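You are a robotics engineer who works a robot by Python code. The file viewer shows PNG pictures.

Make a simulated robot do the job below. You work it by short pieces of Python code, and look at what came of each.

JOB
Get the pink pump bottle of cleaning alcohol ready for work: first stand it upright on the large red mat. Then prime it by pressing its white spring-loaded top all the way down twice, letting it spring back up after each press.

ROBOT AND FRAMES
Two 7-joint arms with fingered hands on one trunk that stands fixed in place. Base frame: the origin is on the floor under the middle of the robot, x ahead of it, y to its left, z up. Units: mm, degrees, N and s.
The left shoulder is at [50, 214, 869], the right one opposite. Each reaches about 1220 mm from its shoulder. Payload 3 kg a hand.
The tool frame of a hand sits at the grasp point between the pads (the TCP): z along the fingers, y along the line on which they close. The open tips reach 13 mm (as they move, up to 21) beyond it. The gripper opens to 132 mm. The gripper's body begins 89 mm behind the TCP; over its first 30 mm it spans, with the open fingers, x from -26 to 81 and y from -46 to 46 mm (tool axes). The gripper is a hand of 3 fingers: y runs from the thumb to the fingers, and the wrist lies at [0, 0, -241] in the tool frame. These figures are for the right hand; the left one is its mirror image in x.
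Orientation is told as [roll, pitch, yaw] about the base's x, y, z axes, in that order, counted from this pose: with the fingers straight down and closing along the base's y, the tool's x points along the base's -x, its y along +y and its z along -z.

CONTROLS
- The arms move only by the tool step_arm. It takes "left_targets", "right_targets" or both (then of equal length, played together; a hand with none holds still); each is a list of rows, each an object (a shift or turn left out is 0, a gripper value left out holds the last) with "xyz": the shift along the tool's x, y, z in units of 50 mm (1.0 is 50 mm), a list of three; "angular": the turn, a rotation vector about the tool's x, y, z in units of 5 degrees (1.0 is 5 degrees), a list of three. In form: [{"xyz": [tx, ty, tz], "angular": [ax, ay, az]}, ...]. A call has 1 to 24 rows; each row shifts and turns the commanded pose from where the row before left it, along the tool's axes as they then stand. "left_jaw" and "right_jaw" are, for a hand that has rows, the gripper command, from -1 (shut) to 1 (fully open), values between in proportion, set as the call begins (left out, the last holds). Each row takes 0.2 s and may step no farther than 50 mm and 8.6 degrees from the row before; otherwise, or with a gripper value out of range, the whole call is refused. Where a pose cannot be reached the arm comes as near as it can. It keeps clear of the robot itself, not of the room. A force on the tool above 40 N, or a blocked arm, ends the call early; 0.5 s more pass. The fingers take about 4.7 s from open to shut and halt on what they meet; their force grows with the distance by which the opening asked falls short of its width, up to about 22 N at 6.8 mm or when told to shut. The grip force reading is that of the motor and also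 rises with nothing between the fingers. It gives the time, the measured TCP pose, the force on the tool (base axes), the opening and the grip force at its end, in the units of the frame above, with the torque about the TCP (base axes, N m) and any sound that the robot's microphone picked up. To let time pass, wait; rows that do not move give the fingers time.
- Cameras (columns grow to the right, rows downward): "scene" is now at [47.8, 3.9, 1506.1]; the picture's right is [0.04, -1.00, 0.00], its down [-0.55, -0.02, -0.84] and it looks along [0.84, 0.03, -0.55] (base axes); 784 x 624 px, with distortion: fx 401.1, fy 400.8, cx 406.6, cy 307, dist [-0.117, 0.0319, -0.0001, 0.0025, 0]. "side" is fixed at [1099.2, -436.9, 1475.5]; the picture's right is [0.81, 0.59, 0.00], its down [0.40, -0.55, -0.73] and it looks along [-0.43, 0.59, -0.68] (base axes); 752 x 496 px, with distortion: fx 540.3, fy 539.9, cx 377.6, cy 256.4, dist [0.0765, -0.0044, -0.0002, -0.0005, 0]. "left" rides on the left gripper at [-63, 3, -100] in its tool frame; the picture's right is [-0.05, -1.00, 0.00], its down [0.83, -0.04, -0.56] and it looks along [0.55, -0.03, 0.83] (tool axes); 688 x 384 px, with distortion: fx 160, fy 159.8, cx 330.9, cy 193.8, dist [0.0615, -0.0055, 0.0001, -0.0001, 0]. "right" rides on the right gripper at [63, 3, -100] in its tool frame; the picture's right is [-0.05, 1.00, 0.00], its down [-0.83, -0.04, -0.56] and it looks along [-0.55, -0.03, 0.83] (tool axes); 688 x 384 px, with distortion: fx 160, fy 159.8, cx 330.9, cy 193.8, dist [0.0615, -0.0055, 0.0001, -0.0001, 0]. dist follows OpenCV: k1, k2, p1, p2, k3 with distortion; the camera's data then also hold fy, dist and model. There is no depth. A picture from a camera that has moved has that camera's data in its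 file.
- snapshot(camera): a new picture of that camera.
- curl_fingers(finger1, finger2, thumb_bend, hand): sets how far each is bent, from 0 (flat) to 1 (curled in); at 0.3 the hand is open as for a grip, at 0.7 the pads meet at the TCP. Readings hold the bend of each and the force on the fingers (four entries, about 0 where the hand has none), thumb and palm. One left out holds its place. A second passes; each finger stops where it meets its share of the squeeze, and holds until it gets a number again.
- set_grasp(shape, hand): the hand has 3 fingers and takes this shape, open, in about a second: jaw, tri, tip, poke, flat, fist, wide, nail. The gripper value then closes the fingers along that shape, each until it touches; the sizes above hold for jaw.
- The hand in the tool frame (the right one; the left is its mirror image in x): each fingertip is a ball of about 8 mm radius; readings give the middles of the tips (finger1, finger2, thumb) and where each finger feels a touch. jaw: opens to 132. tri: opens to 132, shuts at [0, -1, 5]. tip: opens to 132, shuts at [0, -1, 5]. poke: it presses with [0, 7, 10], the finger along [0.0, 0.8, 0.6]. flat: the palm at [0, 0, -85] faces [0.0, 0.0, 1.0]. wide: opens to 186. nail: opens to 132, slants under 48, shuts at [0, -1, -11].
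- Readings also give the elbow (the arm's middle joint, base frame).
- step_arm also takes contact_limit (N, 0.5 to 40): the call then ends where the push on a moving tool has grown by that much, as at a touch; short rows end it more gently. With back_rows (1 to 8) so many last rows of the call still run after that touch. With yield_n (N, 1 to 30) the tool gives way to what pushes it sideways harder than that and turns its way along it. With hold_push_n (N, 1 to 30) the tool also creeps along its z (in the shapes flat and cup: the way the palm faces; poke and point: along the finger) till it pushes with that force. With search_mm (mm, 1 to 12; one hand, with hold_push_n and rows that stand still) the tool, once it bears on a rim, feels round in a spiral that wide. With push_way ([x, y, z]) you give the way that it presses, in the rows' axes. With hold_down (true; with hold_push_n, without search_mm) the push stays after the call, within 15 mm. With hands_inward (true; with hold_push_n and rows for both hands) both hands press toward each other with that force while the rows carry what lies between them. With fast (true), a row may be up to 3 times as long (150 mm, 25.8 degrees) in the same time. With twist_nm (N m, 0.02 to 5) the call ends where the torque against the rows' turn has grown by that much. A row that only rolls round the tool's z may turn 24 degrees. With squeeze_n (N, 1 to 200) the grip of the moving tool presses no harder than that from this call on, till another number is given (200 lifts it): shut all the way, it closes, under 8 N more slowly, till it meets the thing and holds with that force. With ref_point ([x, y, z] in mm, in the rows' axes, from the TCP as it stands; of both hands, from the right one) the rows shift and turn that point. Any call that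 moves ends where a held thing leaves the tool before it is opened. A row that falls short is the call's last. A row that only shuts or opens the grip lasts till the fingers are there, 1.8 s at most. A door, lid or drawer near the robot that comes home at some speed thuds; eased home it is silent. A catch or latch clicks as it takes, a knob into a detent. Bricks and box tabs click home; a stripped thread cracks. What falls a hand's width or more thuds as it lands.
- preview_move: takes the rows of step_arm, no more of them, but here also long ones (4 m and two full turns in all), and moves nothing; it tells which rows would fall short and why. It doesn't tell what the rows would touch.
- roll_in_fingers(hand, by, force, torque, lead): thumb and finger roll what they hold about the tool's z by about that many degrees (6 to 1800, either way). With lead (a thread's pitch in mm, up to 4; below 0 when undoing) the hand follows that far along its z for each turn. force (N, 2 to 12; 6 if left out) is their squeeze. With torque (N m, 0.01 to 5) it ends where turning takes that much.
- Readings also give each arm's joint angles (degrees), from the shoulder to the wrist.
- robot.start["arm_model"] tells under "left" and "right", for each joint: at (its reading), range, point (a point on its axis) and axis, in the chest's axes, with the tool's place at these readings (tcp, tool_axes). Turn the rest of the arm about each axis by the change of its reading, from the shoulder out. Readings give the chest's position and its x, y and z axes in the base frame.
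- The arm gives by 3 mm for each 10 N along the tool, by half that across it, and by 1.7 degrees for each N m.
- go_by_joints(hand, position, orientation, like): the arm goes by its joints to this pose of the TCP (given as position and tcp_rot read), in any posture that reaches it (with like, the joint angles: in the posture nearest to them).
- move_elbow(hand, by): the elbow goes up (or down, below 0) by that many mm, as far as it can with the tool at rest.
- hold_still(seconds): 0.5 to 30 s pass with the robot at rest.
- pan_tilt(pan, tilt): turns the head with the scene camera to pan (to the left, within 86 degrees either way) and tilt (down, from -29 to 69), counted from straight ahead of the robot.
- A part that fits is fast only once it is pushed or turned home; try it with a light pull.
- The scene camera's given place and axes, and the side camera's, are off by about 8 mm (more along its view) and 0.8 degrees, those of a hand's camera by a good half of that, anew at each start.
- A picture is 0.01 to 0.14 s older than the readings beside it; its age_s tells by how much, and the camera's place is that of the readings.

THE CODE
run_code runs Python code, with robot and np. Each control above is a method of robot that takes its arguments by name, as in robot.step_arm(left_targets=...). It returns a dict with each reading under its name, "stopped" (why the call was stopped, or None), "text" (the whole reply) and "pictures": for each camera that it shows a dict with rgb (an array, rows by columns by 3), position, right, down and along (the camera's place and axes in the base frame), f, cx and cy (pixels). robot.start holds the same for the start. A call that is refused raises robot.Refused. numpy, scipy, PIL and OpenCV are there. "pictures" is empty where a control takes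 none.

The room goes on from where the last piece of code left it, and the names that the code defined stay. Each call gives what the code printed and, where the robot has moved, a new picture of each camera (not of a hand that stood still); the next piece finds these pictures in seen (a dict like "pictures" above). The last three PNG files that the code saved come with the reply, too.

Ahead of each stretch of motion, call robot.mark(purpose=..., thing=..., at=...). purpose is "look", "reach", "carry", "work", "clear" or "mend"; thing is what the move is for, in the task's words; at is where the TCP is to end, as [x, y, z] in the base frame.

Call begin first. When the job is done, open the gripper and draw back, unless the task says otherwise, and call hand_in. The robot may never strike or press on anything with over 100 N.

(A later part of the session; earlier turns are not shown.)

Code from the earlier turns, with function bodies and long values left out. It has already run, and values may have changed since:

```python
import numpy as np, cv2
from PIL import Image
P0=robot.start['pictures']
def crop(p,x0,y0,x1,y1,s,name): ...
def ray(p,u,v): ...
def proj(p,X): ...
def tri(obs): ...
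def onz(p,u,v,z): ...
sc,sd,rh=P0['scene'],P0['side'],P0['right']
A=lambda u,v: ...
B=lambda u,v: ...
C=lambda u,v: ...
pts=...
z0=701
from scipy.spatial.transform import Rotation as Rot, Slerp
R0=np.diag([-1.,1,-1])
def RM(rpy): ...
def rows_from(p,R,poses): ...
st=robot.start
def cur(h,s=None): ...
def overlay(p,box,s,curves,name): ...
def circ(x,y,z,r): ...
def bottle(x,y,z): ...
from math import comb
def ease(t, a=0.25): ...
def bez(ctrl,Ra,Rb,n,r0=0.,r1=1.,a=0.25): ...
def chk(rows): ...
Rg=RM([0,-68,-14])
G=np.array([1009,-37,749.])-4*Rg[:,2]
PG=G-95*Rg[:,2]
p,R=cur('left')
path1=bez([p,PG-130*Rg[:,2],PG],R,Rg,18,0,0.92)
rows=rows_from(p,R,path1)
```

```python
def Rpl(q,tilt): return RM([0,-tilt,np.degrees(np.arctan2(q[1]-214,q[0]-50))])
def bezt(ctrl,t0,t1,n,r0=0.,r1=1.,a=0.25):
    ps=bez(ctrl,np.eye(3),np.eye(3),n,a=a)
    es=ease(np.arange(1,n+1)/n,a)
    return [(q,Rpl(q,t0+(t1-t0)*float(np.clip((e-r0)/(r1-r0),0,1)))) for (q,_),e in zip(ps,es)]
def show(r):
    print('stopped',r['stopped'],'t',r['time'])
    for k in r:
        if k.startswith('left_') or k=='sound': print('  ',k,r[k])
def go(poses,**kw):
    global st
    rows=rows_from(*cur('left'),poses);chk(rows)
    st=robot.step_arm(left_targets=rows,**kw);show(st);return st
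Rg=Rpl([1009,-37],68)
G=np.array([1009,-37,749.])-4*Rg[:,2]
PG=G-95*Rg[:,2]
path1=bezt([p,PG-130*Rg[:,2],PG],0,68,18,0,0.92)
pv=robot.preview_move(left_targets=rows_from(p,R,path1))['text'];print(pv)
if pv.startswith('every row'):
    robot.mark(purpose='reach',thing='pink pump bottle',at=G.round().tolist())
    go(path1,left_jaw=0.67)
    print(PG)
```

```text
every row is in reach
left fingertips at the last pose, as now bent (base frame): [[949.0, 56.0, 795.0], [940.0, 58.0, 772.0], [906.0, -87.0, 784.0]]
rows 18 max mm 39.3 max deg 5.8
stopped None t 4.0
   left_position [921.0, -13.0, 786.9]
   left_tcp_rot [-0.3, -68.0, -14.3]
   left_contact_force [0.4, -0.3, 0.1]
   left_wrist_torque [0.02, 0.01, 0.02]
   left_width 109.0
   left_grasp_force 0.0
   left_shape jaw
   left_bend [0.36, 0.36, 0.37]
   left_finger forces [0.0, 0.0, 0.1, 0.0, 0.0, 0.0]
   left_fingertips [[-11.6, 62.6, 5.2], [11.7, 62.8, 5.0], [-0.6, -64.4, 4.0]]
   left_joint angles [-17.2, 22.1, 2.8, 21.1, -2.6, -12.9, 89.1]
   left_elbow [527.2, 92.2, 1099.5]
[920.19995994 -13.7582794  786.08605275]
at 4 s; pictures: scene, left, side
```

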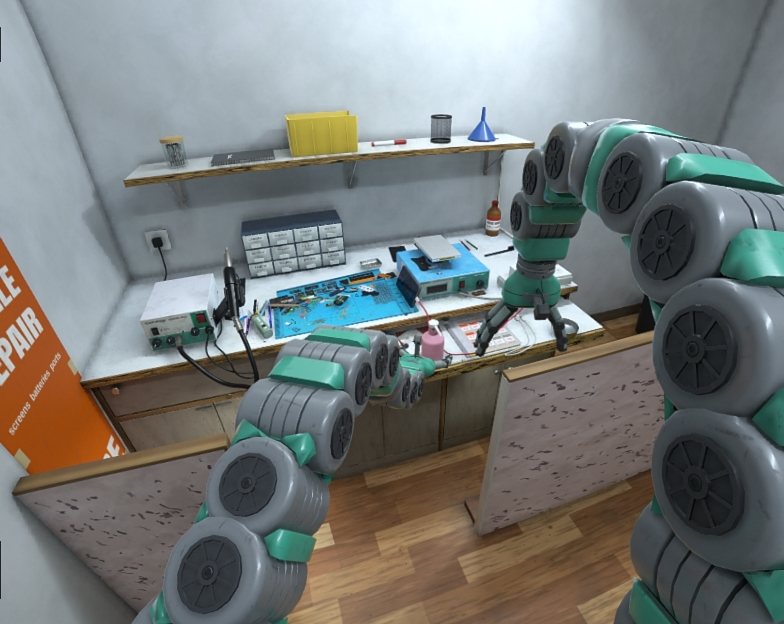

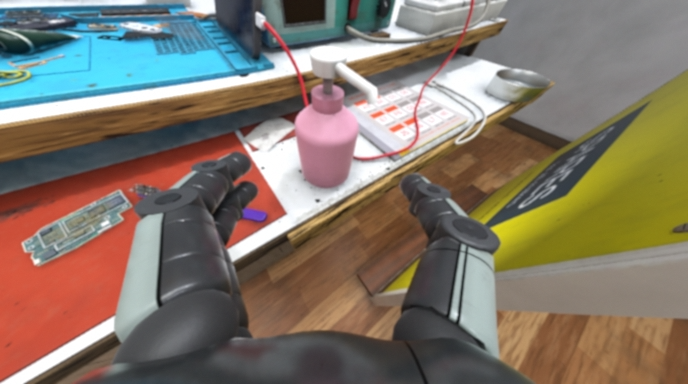

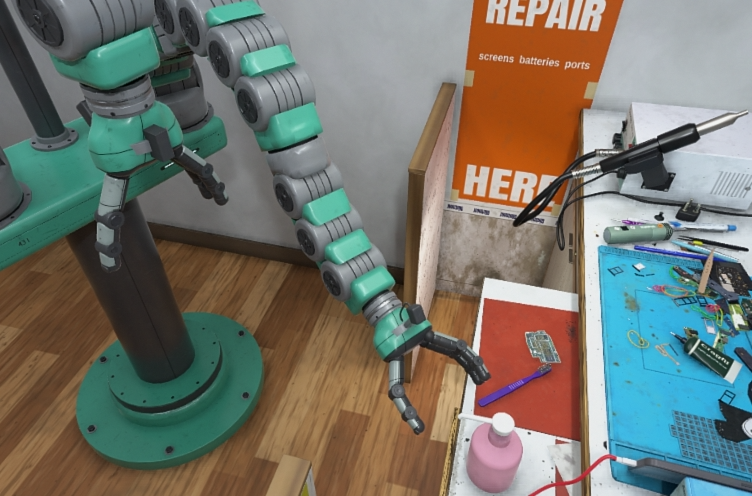

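```python
P1=dict(seen); st1=st
lh=P1['left']
def tips(s):
    p,R=cur('left',s);return [p+R@np.array(t) for t in s['left_fingertips']]
def ball(cam,c,r=8):
    d=c-cam['position'];d/=np.linalg.norm(d);a=np.cross(d,[0,0,1.]);a/=np.linalg.norm(a);b=np.cross(d,a)
    t=np.linspace(0,2*np.pi,40);return c+r*(np.cos(t)[:,None]*a+np.sin(t)[:,None]*b)
overlay(lh,(200,20,460,240),5,bottle(1009,-37,701)+[ball(lh,t) for t in tips(st)],'a.png')
overlay(P1['side'],(370,320,550,496),6,bottle(1009,-37,701)+[ball(sd,t) for t in tips(st)],'b.png')
overlay(P1['scene'],(390,300,480,390),10,[ball(sc,t) for t in tips(st)],'c.png')
print(tips(st),lh['position'])
```

```text
[array([945.63239136,  45.29393343, 795.58461983]), array([937.04540872,  47.6902007 , 774.05576402]), array([908.59692628, -76.31838805, 786.08422035])] [855.4   7.7 882. ]
at 4 s; pictures: a.png, b.png, c.png
```

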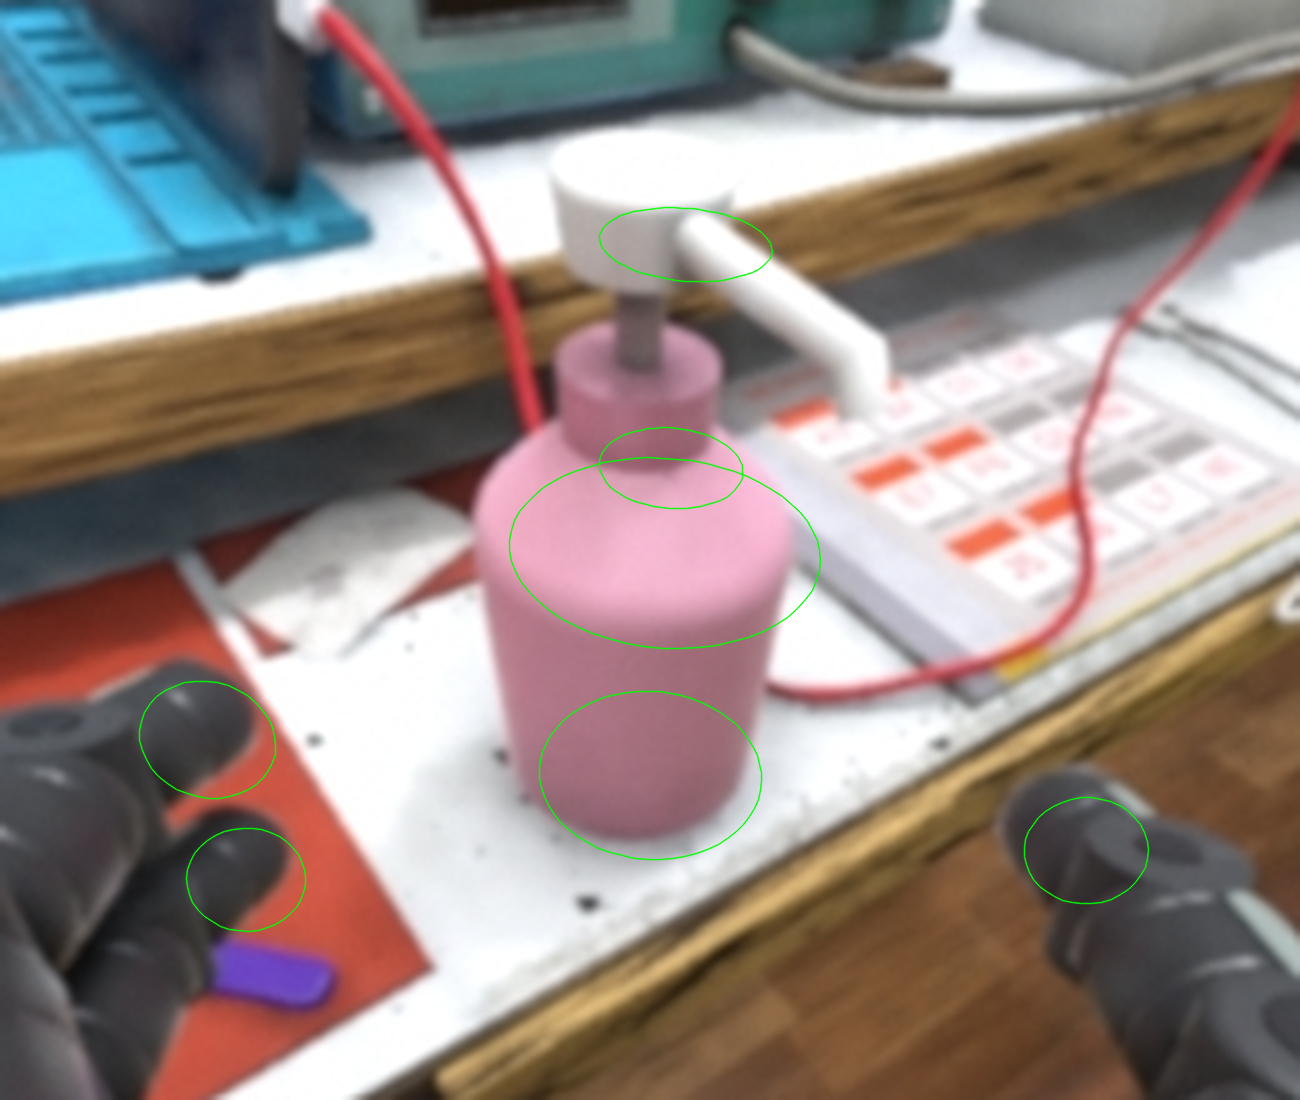

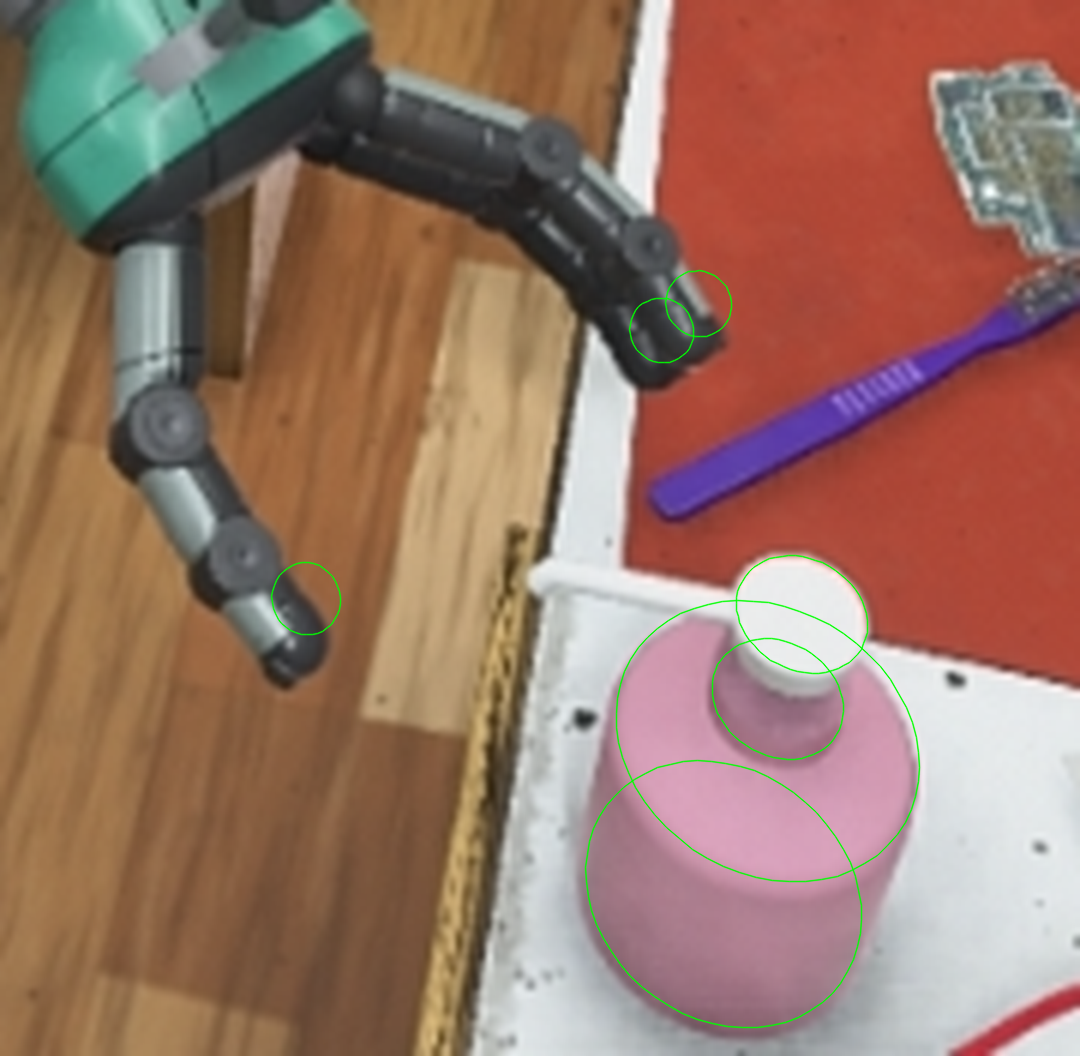

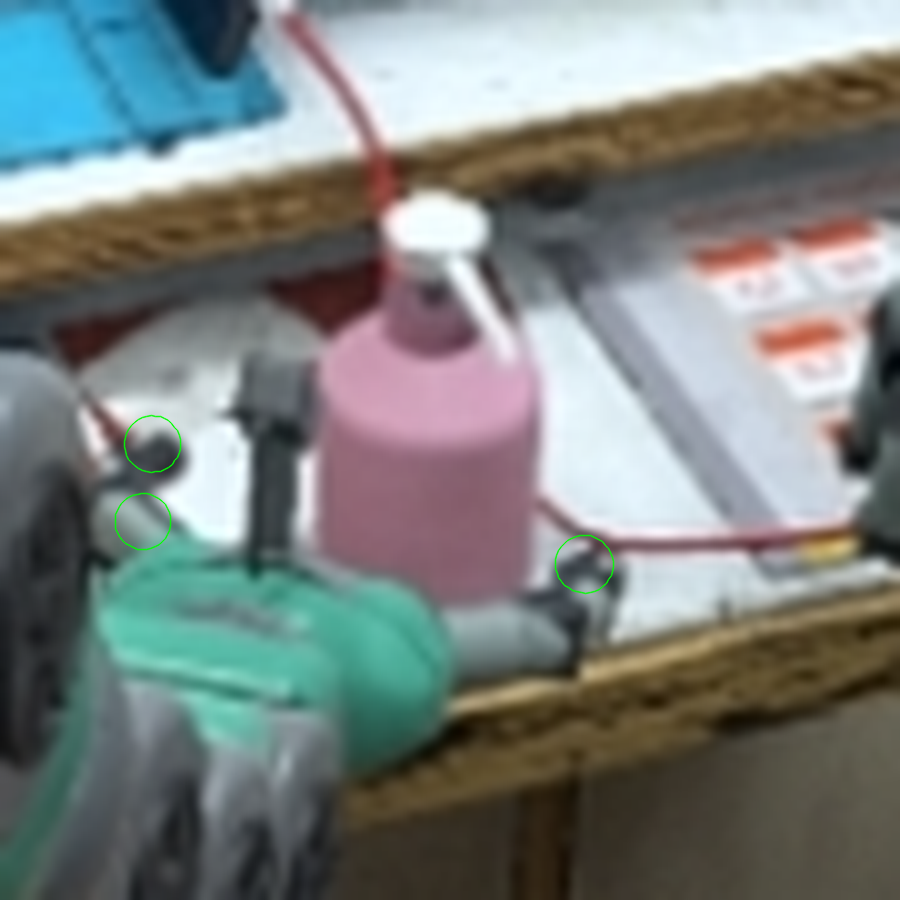

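```python
def tipsh(s,h):
    p,R=cur(h,s);return [p+R@np.array(t) for t in s[h+'_fingertips']]
def tile(items,name,w=15,s=12):
    ims=[]
    for cam,Xs in items:
        c=proj(cam,np.mean(Xs,0))[0].round().astype(int)
        box=(c[0]-w,c[1]-w,c[0]+w,c[1]+w)
        overlay(cam,box,s,[ball(cam,X) for X in Xs],'/tmp/t.jpg');ims.append(np.array(Image.open('/tmp/t.jpg')))
        print(len(ims)-1,box[:2],((proj(cam,Xs)+.5-box[:2])*s+[(len(ims)-1)%4*2*w*s,(len(ims)-1)//4*2*w*s]).round().tolist())
    while len(ims)%4: ims.append(ims[0]*0)
    Image.fromarray(np.vstack([np.hstack(ims[i:i+4]) for i in range(0,len(ims),4)])).save(name)
it=[]
for c in ('side','scene'):
    for cam,T in ((P1[c],tipsh(st1,'left')),(P0[c],tipsh(robot.start,'left')),(P0[c],tipsh(robot.start,'right'))):
        it+= [(cam,T[:2]),(cam,T[2:])]
tile(it,'a.png',w=16,s=11)
```

```text
0 (np.int64(467), np.int64(356)) [[213.0, 160.0], [145.0, 209.0]]
1 (np.int64(404), np.int64(403)) [[538.0, 184.0]]
2 (np.int64(377), np.int64(38)) [[949.0, 195.0], [823.0, 158.0]]
3 (np.int64(324), np.int64(71)) [[1237.0, 181.0]]
4 (np.int64(204), np.int64(172)) [[110.0, 501.0], [260.0, 570.0]]
5 (np.int64(103), np.int64(238)) [[530.0, 529.0]]
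6 (np.int64(388), np.int64(332)) [[893.0, 488.0], [883.0, 573.0]]
7 (np.int64(432), np.int64(340)) [[1236.0, 532.0]]
8 (np.int64(225), np.int64(318)) [[213.0, 839.0], [157.0, 930.0]]
9 (np.int64(310), np.int64(318)) [[532.0, 889.0]]
10 (np.int64(462), np.int64(330)) [[900.0, 933.0], [878.0, 838.0]]
11 (np.int64(546), np.int64(329)) [[1233.0, 885.0]]
at 4 s; pictures: a.png
```

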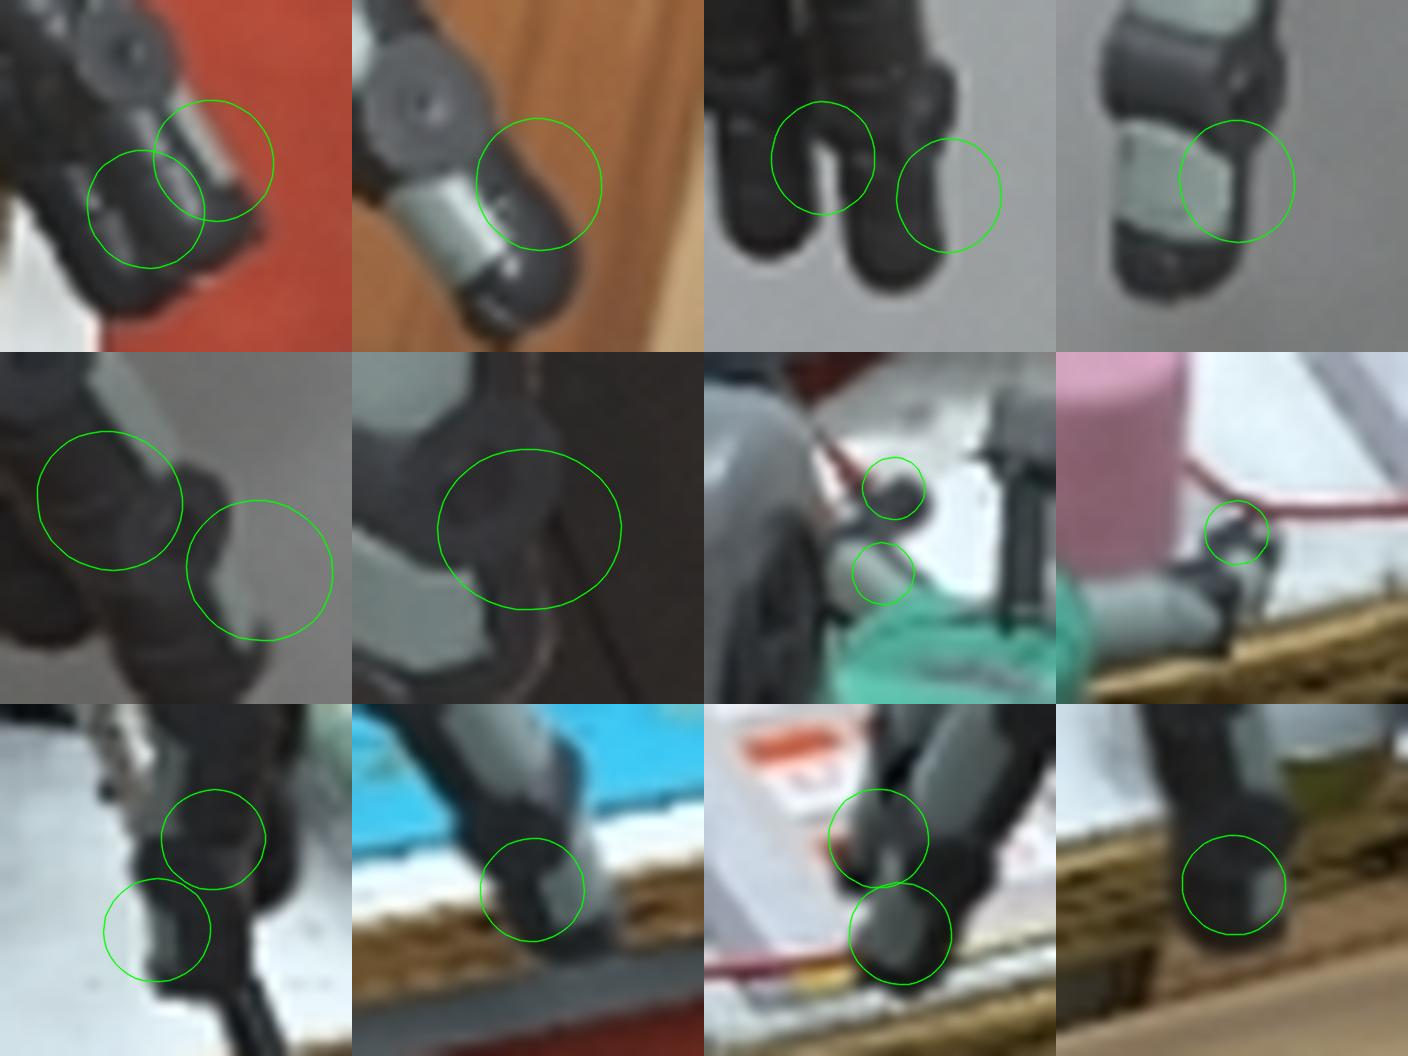

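```python
from scipy.optimize import least_squares
T1=tipsh(st1,'left');TL=tipsh(robot.start,'left');TR=tipsh(robot.start,'right')
def K_(name,cam,X,du,dv,s): 
    uv=proj(cam,X)[0];return (name,cam,np.array(X),uv+np.array([du,dv])/s)
known=[K_('side',sd,T1[0],-13,55,11),K_('side',sd,T1[1],-15,55,11),K_('side',sd,T1[2],-22,88,11),
K_('side',sd,TL[0],-57,50,11),K_('side',sd,TL[1],-56,52,11),K_('side',sd,TL[2],-57,62,11),
K_('side',sd,TR[0],-65,80,11),K_('side',sd,TR[1],-68,80,11),K_('side',sd,TR[2],-70,120,11),
K_('scene',sc,T1[0],6,17,11),K_('scene',sc,T1[2],10,14,11),K_('scene',sc,TL[0],33,22,11),K_('scene',sc,TL[1],42,20,11),K_('scene',sc,TL[2],30,20,11),
K_('scene',sc,TR[0],6,10,11),K_('scene',sc,TR[1],6,14,11),K_('scene',sc,TR[2],0,15,11),
K_('left',lh,T1[0],-20,-22,5),K_('left',lh,T1[1],-16,-20,5),K_('left',lh,T1[2],-24,-26,5)]
L=lambda u,v:(lh,200+u/5-.5,20+v/5-.5)
S=lambda u,v:(sd,370+u/6-.5,320+v/6-.5)
nm={id(sc):'scene',id(sd):'side',id(rh):'right',id(lh):'left'}
F={k:list(v) for k,v in pts.items()}
F['top'].append(L(642,168));F['matFR'].append(L(433,969));F['brushend'].append(L(325,985));F['plug'].append(L(325,17));F['bluecorner'].append(L(368,232))
F['spot1']=[A(727,532),S(583,718),L(588,903),C(568,296)];F['spot2']=[A(623,457),S(955,680),L(315,740)]
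F['matBR']=[A(568,371),L(170,558),C(690,466)]
F['nozzle'].append(L(872,350))
names=['scene','side','left','right']
def corr(cam,x):
    M=np.stack([cam['right'],cam['down'],cam['along']],1)
    M2=M@Rot.from_rotvec(x[3:],degrees=True).as_matrix()
    c=dict(cam);c.update(position=cam['position']+M@x[:3],right=M2[:,0],down=M2[:,1],along=M2[:,2]);return c
def BA():
    global CX,X3
    keys=list(F)
    def res(x):
        cx={n:x[6*i:6*i+6] for i,n in enumerate(names)};r=[]
        for n in names:
            k=1 if n in('scene','side') else .55
            r+=list(cx[n]/(k*np.array([5,5,8,.6,.6,.6])))
        for n,cam,X,uv in known: r+=list((proj(corr(cam,cx[n]),X)[0]-uv)/1.0)
        for j,k in enumerate(keys):
            for cam,u,v in F[k]: r+=list((proj(corr(cam,cx[nm[id(cam)]]),x[24+3*j:27+3*j])[0]-[u,v])/0.7)
        return np.array(r)
    x0=np.r_[np.zeros(24),np.concatenate([tri(F[k])[0] for k in keys])]
    s=least_squares(res,x0,loss='soft_l1')
    CX={n:s.x[6*i:6*i+6] for i,n in enumerate(names)};X3={k:s.x[24+3*j:27+3*j] for j,k in enumerate(keys)}
    print('rms',np.sqrt(np.mean(s.fun**2)))
    for n in names: print(n,CX[n].round(2))
    for k in keys: print(k,X3[k].round(1))
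BA()
def CC(P,n): return corr(P[n],CX[n])
t=X3['top'];zs=X3['spot1'][2]
def bottle(x,y,z,H=130): return [circ(x,y,z+2,34),circ(x,y,z+72,35),circ(x,y,z+92,14.5),circ(x,y,z+H-26,14.5),circ(x,y,z+H-12,14),circ(x,y,z+H,14)]
overlay(CC(P1,'left'),(200,20,460,240),5,bottle(t[0],t[1],zs,t[2]-zs)+[ball(lh,t_) for t_ in T1],'a.png')
```

```text
rms 0.6023135250045393
scene [-3.11 -0.25 -7.65  0.25  0.04  0.15]
side [ 5.43 -7.43  3.73  0.09 -0.    0.52]
left [ 3.24  3.79 -1.05  0.04 -0.07  0.46]
right [ 0.73 -1.17  0.02  0.57  0.04 -0.22]
top [1007.7  -33.1  836.3]
nozzle [958.9 -53.7 830.8]
matFR [946.9  28.2 710. ]
matFL [843.4 263.1 709.2]
shelfFL [816.7 316.8 705.4]
brushend [946.   50.9 713.2]
brushhead [1002.5  170.5  718.4]
plug [1140.2   11.8  825.5]
bluecorner [1148.7   12.2  783. ]
pcb [979.7 219.2 709.9]
spot1 [958.2 -11.5 707.7]
spot2 [1029.1   53.7  707.1]
matBR [1113.6   94.2  711.6]
at 4 s; pictures: a.png
```

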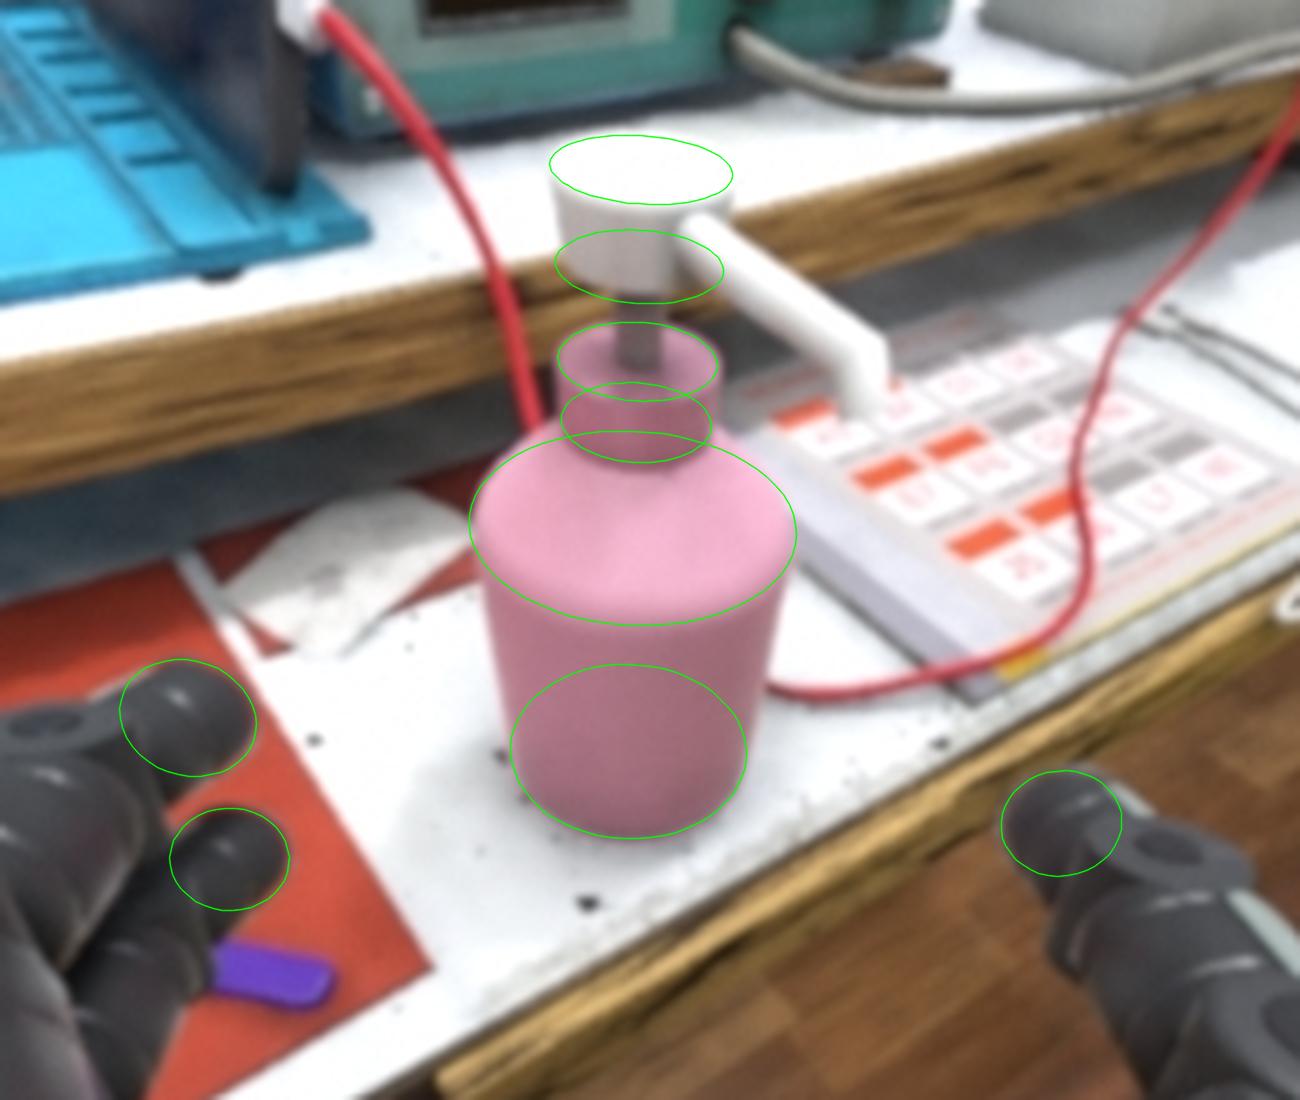

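```python
Bxy=X3['top'][:2].copy()
Rg=Rpl(Bxy,68)
G=np.array([*Bxy,753.])-1*Rg[:,2]
p,R=cur('left')
robot.mark(purpose='reach',thing='pink pump bottle',at=G.round().tolist())
go(bez([p,G],R,Rg,7),left_jaw=0.45)
if st['stopped'] is None and np.linalg.norm(st['left_contact_force'])<3:
    st=robot.step_arm(left_targets=[{}],left_jaw=-1,squeeze_n=16);show(st)
```

```text
rows 7 max mm 18.0 max deg 0.0
stopped None t 5.7
   left_position [1005.9, -35.1, 753.9]
   left_tcp_rot [-0.3, -68.0, -14.3]
   left_contact_force [0.3, 0.2, -0.1]
   left_wrist_torque [-0.01, -0.01, 0.0]
   left_width 94.6
   left_grasp_force 0.0
   left_shape jaw
   left_bend [0.41, 0.41, 0.41]
   left_finger forces [0.1, 0.0, 0.1, 0.1, 0.0, 0.0]
   left_fingertips [[-12.0, 55.2, 4.7], [12.0, 55.1, 5.9], [0.4, -56.6, 4.3]]
   left_joint angles [-16.6, 27.6, 1.7, 12.8, -3.2, -7.2, 92.2]
   left_elbow [567.2, 78.2, 1021.1]
stopped None t 8.0
   left_position [1005.5, -34.9, 753.7]
   left_tcp_rot [-0.3, -68.0, -14.3]
   left_contact_force [0.6, 1.2, 0.2]
   left_mean force [0.25, 0.27, -0.03]
   left_wrist_torque [0.0, 0.01, 0.01]
   left_width 62.4
   left_grasp_force 15.9
   left_shape jaw
   left_bend [0.52, 0.51, 0.51]
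   left_finger forces [8.4, 6.8, 0.0, 0.1, 14.8, 0.0]
   left_fingertips [[-11.2, 39.0, 5.0], [12.0, 39.8, 5.1], [0.4, -40.5, 4.8]]
   left_touch [[-10.4, 33.1, 4.5], [10.5, 34.6, 6.5], [-0.4, -35.3, 2.6]]
   left_joint angles [-16.7, 27.6, 1.7, 12.8, -3.1, -7.3, 92.1]
   left_elbow [567.2, 78.2, 1021.1]
at 8 s; pictures: scene, left, side
```

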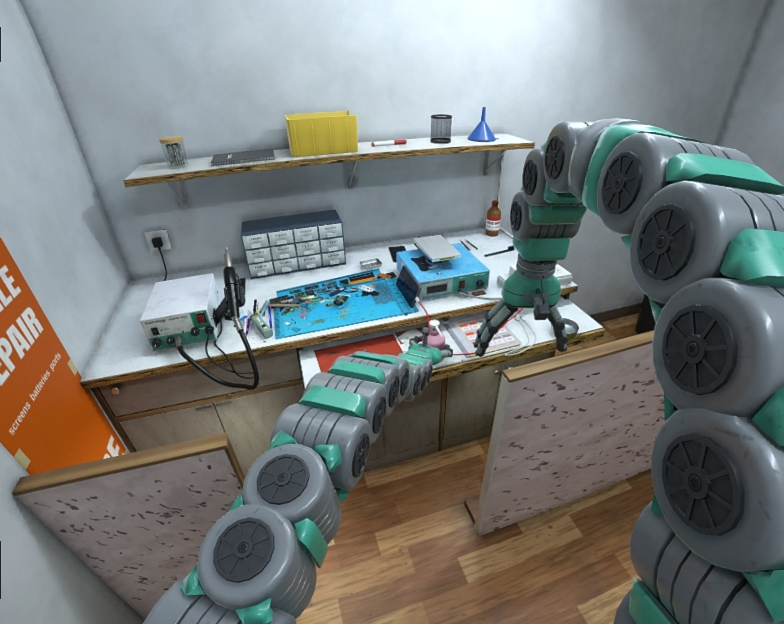

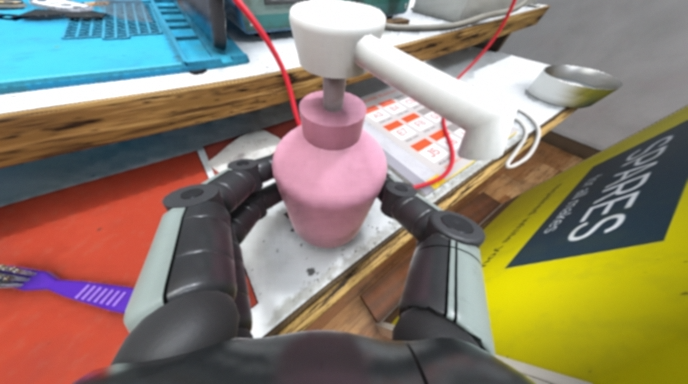

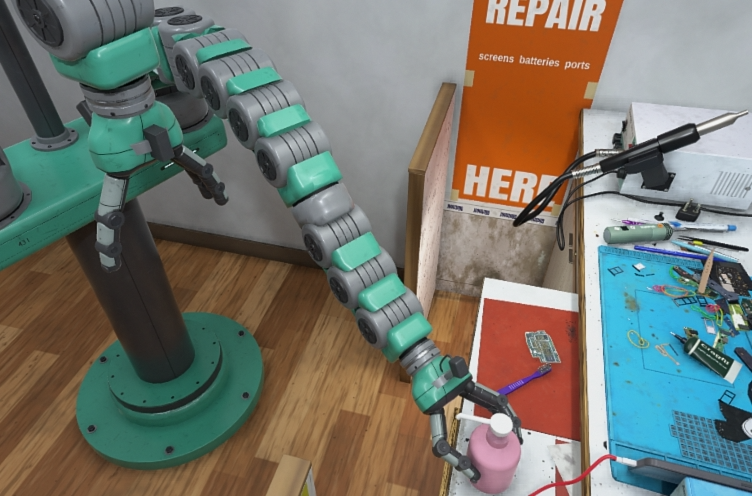

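```python
P2=dict(seen);st2=st
zm=709.5
sdc=CC(P0,'side')
FRc=onz(sdc,*B(215,622)[1:],zm);FLc=onz(sdc,*B(258,153)[1:],zm)
U=(FLc-FRc);Lm=np.linalg.norm(U);U/=Lm;V=np.array([U[1],-U[0],0])
print(FRc,FLc,Lm)
def W(u,v): return FRc+u*U+v*V
def topdown(cam,name,circles=(),s=3):
    us=np.arange(320,-100,-1/s);vs=np.arange(200,-50,-1/s)
    uu,vv=np.meshgrid(us,vs);X=FRc+uu.reshape(-1,1)*U+vv.reshape(-1,1)*V
    m=proj(cam,X).reshape(len(vs),len(us),2).astype(np.float32)
    im=cv2.remap(np.asarray(cam['rgb']).astype(np.uint8),m[...,0],m[...,1],cv2.INTER_CUBIC)
    for u,v,r in circles: cv2.circle(im,(int((320-u)*s),int((200-v)*s)),int(r*s),(0,255,0),1,cv2.LINE_AA)
    Image.fromarray(im).save(name)
topdown(sdc,'a.png',[(128,45,35),(212,42,35)])
topdown(CC(P1,'left'),'b.png',[(128,45,35),(212,42,35)])
print(W(128,45),W(212,42))
```

```text
[947.2  29.2 709.5] [843.6 263.2 709.5] 255.90810850772198
[936.52898213 164.45948905 709.5       ] [899.77985348 240.05381122 709.5       ]
at 8 s; pictures: a.png, b.png
```

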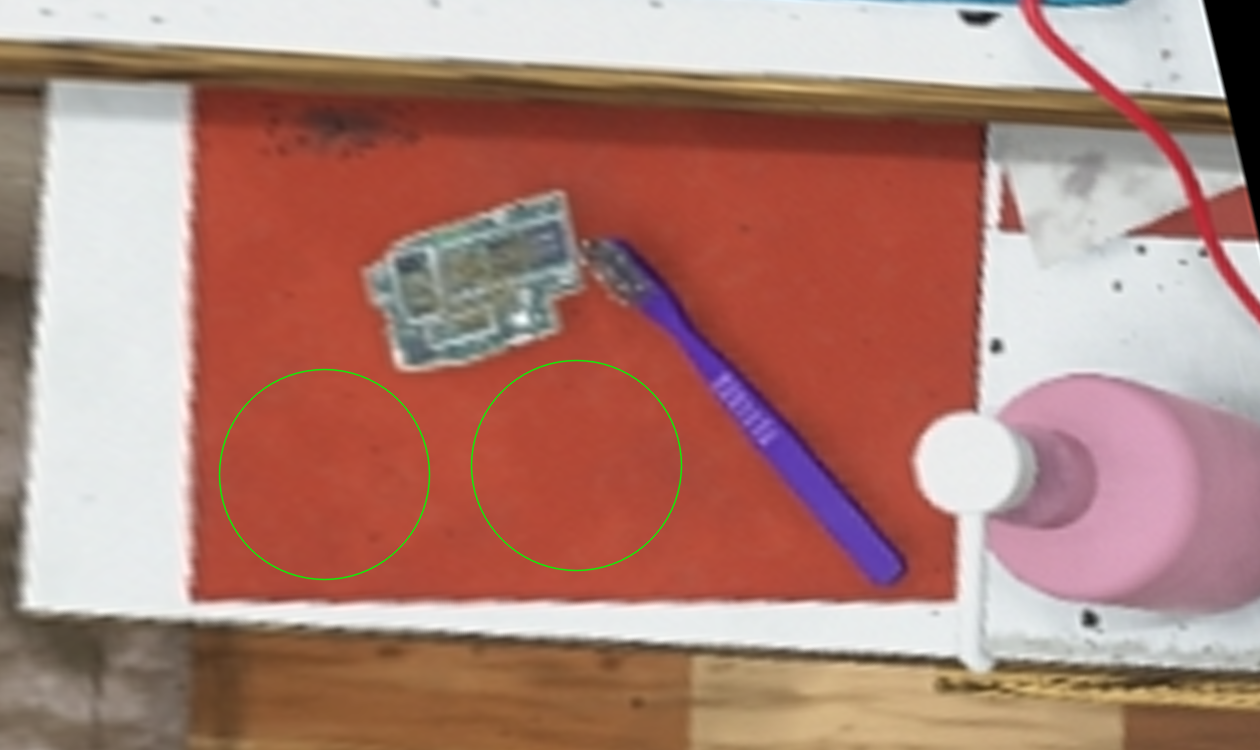

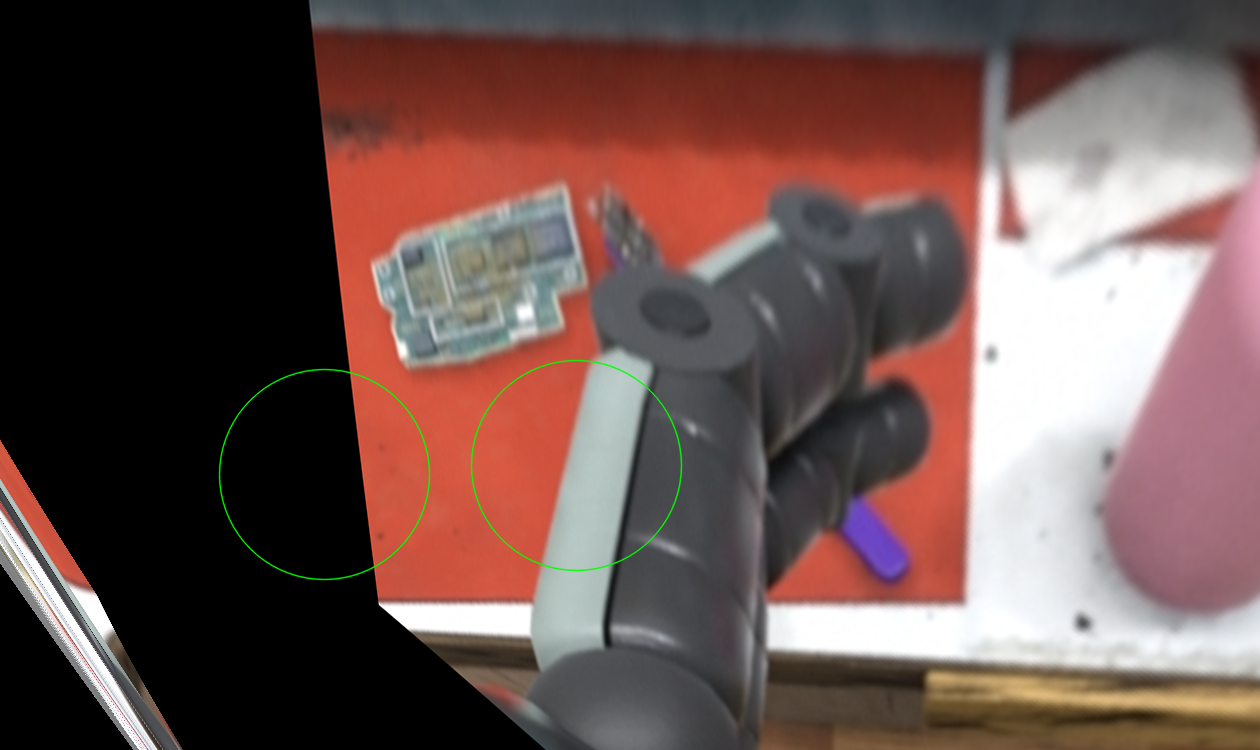

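```python
Tg=W(124,46);print(Tg)
p,R=cur('left')
off=R.T@(np.array([*Bxy,p[2]])-p);print('axis in tool',off)
dyaw=np.degrees(np.arctan2(Tg[1]-214,Tg[0]-50))-np.degrees(np.arctan2(Bxy[1]-214,Bxy[0]-50))
Rp=Rot.from_euler('z',dyaw,degrees=True).as_matrix()@R
Pp=np.array([Tg[0],Tg[1],p[2]+2])-Rp@np.array([-0.5,0,1.3])
E=Pp+[0,0,9]
path=bez([p,p+[-5,0,75],E+[0,0,66],E],R,Rp,16)
pv=robot.preview_move(left_targets=rows_from(p,R,path))['text'];print(pv)
if pv.startswith('every row'):
    robot.mark(purpose='carry',thing='pink pump bottle',at=Pp.round().tolist())
    go(path);print(E)
```

```text
[939.06270411 161.20675898 709.5       ]
axis in tool [-0.63904581  2.25747702  1.56989533]
every row is in reach
left fingertips at the last pose, as now bent (base frame): [[950.0, 200.0, 773.0], [941.0, 203.0, 751.0], [940.0, 122.0, 762.0]]
rows 16 max mm 21.2 max deg 0.9
stopped None t 11.7
   left_position [938.8, 163.6, 763.6]
   left_tcp_rot [0.1, -68.0, -3.4]
   left_contact_force [0.8, -0.2, -1.3]
   left_wrist_torque [-0.03, 0.01, 0.03]
   left_width 62.1
   left_grasp_force 15.6
   left_shape jaw
   left_bend [0.52, 0.51, 0.51]
   left_finger forces [8.4, 7.1, 0.1, 0.1, 15.3, 0.0]
   left_fingertips [[-11.2, 39.0, 5.0], [12.0, 39.8, 5.1], [0.4, -40.5, 4.8]]
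   left_touch [[-11.2, 33.2, 4.0], [9.9, 34.3, 5.7], [-0.4, -35.3, 2.6]]
   left_joint angles [-10.4, 22.6, 7.4, 21.4, -6.3, -13.9, 86.9]
   left_elbow [544.0, 195.5, 1081.3]
[937.6726719  161.29198446 764.72338997]
at 12 s; pictures: scene, left, side
```

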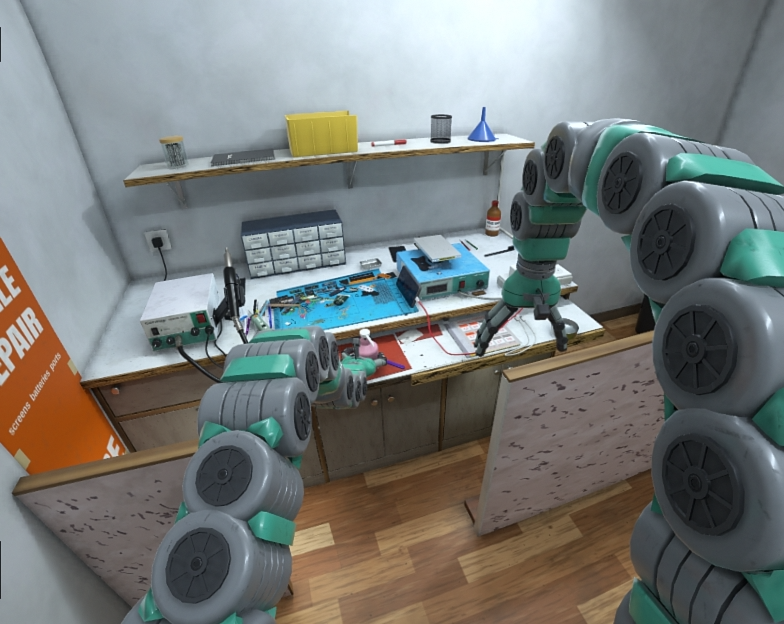

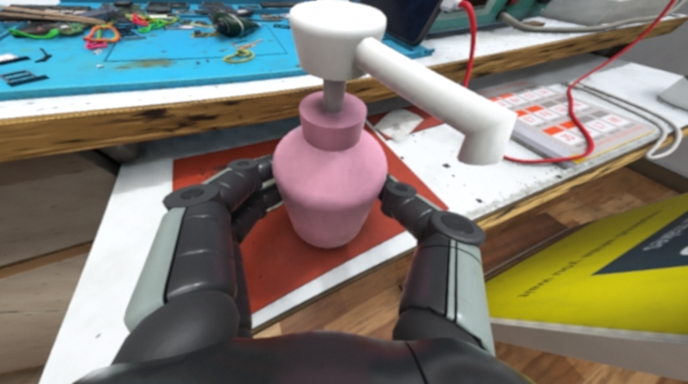

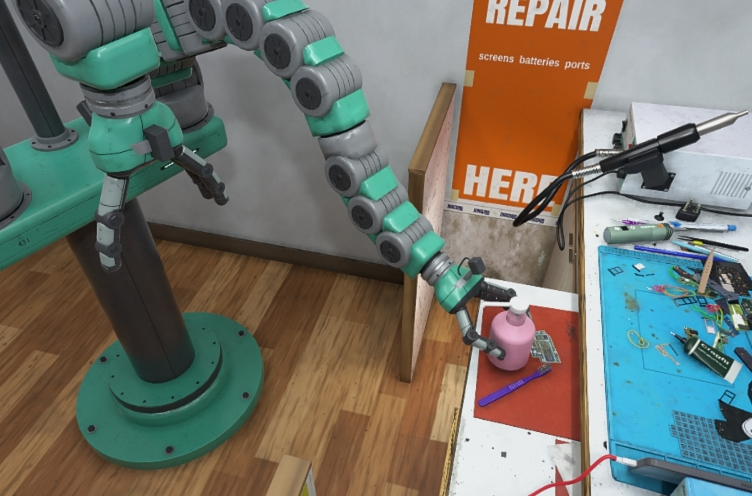

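```python
p,R=cur('left')
d=np.array([-0.5,-1.5,0])
poses=[(p+d*min(1,(i+1)/2)+[0,0,-z],R) for i,z in enumerate([3,5.5,7.5,9,10.5,12,13.5])]
go(poses,contact_limit=3)
s_=robot.snapshot(camera='side');crop(s_['pictures']['side'],450,270,590,420,7,'a.png')
```

```text
rows 7 max mm 3.1 max deg 0.0
stopped stopped in row 6 (left hand): the force on the tool changed by as much as was asked; the commanded pose now lies on the row's line, as far along as the tool got t 13.3
   left_position [938.7, 161.8, 755.4]
   left_tcp_rot [0.1, -68.0, -3.4]
   left_contact_force [0.2, 0.6, 0.3]
   left_wrist_torque [-0.06, 0.04, 0.03]
   left_width 62.1
   left_grasp_force 15.9
   left_shape jaw
   left_bend [0.52, 0.51, 0.51]
   left_finger forces [8.3, 7.3, 0.0, 0.0, 15.5, 0.0]
   left_fingertips [[-11.2, 39.0, 5.0], [12.0, 39.8, 5.1], [0.4, -40.5, 4.8]]
   left_touch [[-10.9, 32.4, 3.4], [10.4, 33.6, 6.4], [-0.4, -35.5, 2.6]]
   left_joint angles [-10.6, 23.0, 7.4, 21.3, -6.2, -14.1, 87.2]
   left_elbow [545.0, 192.0, 1075.6]
at 13 s; pictures: scene, left, side, a.png
```

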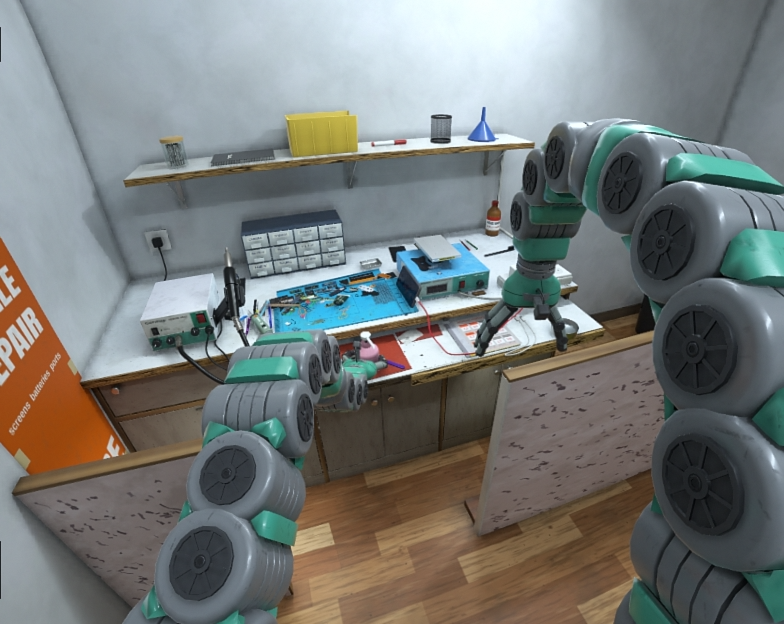

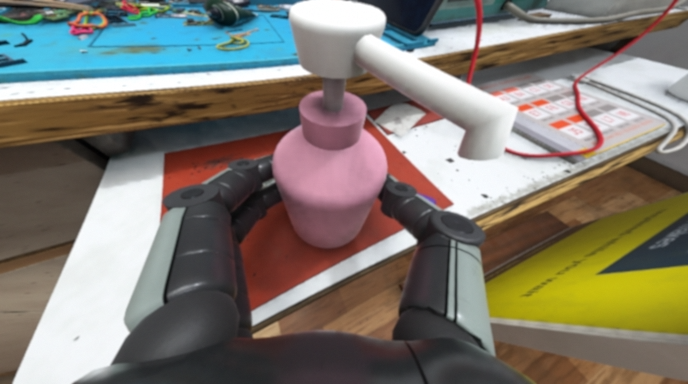

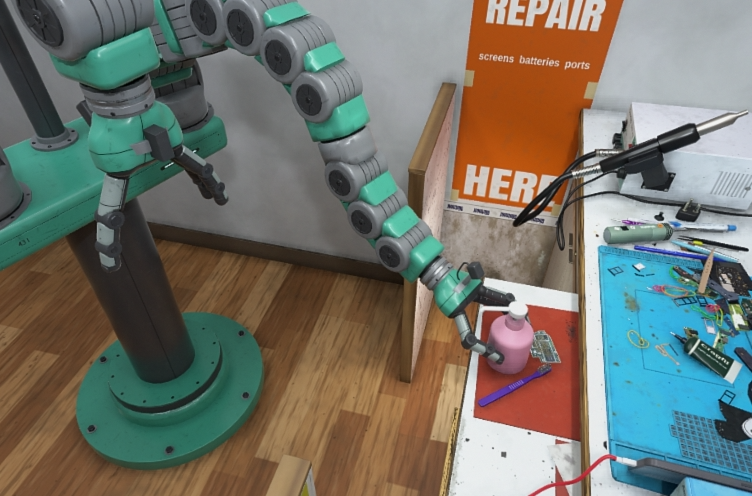

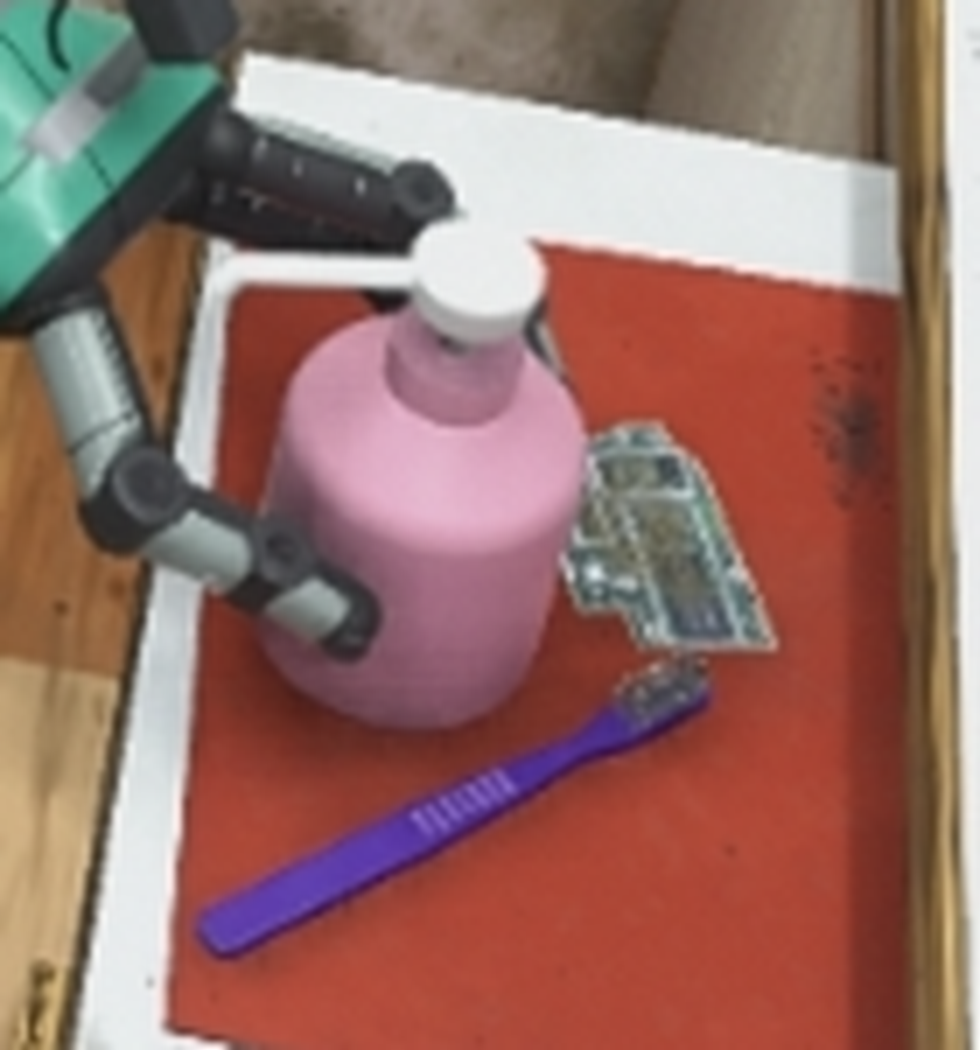

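```python
P3=dict(seen);st3=st
p,R=cur('left')
sdc=CC(P3,'side');lc=CC(P3,'left');scc=CC(P3,'scene')
Sx=lambda u,v:(sdc,450+u/7-.5,270+v/7-.5)
top,e=tri([Sx(478,268),(lc,338,14),(scc,365.5,335)]);print('top',top,e)
noz,e=tri([Sx(218,272),(lc,497,118)]);print('nozzle',noz,e)
Rpr=Rot.from_euler('z',-2,degrees=True).as_matrix()@Rot.from_euler('x',-20,degrees=True).as_matrix()@RM([0,-27,0])
tipc=np.array([0,0.6,5.2])
H=top+[0,0,8+32]-Rpr@tipc
n=18
base=bezt([p,p+[-85,3,25],H+[-75,3,35],H],68,27,n,0.08,0.75)
es=ease(np.arange(1,n+1)/n)
dR=Rot.from_matrix(Rpr@base[-1][1].T).as_rotvec()
path4=[(q,Rot.from_rotvec(dR*np.clip((e-0.58)/0.42,0,1)).as_matrix()@Q) for (q,Q),e in zip(base,es)]
rows=rows_from(p,R,path4);chk(rows)
print(robot.preview_move(left_targets=rows+rows_from(H,Rpr,[(H-[0,0,30],Rpr),(H-[0,0,60],Rpr)]))['text'])
def seg(a,b,n=10): return np.linspace(a,b,n)
hand=np.vstack([seg([x,s*35,-92],[x,s*66,-45]) for x,s in((0,-1),(12,1),(-12,1))]+[seg([x,s*66,-45],[x,s*60,5]) for x,s in((0,-1),(12,1),(-12,1))]+[seg([x,-35,-95],[x,35,-95]) for x in(-18,0,18)]+[[[-63,3,-100]]])
ob=np.vstack([seg(top-[0,0,6],noz),seg(noz,noz-[0,0,12]),circ(top[0],top[1],top[2]-4,10),circ(top[0],top[1],778,31),circ(top[0],top[1],760,31)])
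print([round(float(np.linalg.norm((q+hand@Q.T)[:,None]-ob[None],axis=2).min()-14)) for q,Q in path4])
```

```text
top [938.3 159.  838. ] [0.8, 2.0, 2.5]
nozzle [893.  130.7 833.2] [2.7, 2.7]
rows 18 max mm 15.0 max deg 5.7
every row is in reach
left fingertips at the last pose, as now bent (base frame): [[950.0, 195.0, 810.0], [928.0, 194.0, 799.0], [936.0, 120.0, 832.0]]
[13, 13, 13, 16, 21, 27, 22, 18, 17, 19, 26, 38, 50, 51, 44, 39, 36, 35]
at 13 s; pictures: scene, side
```

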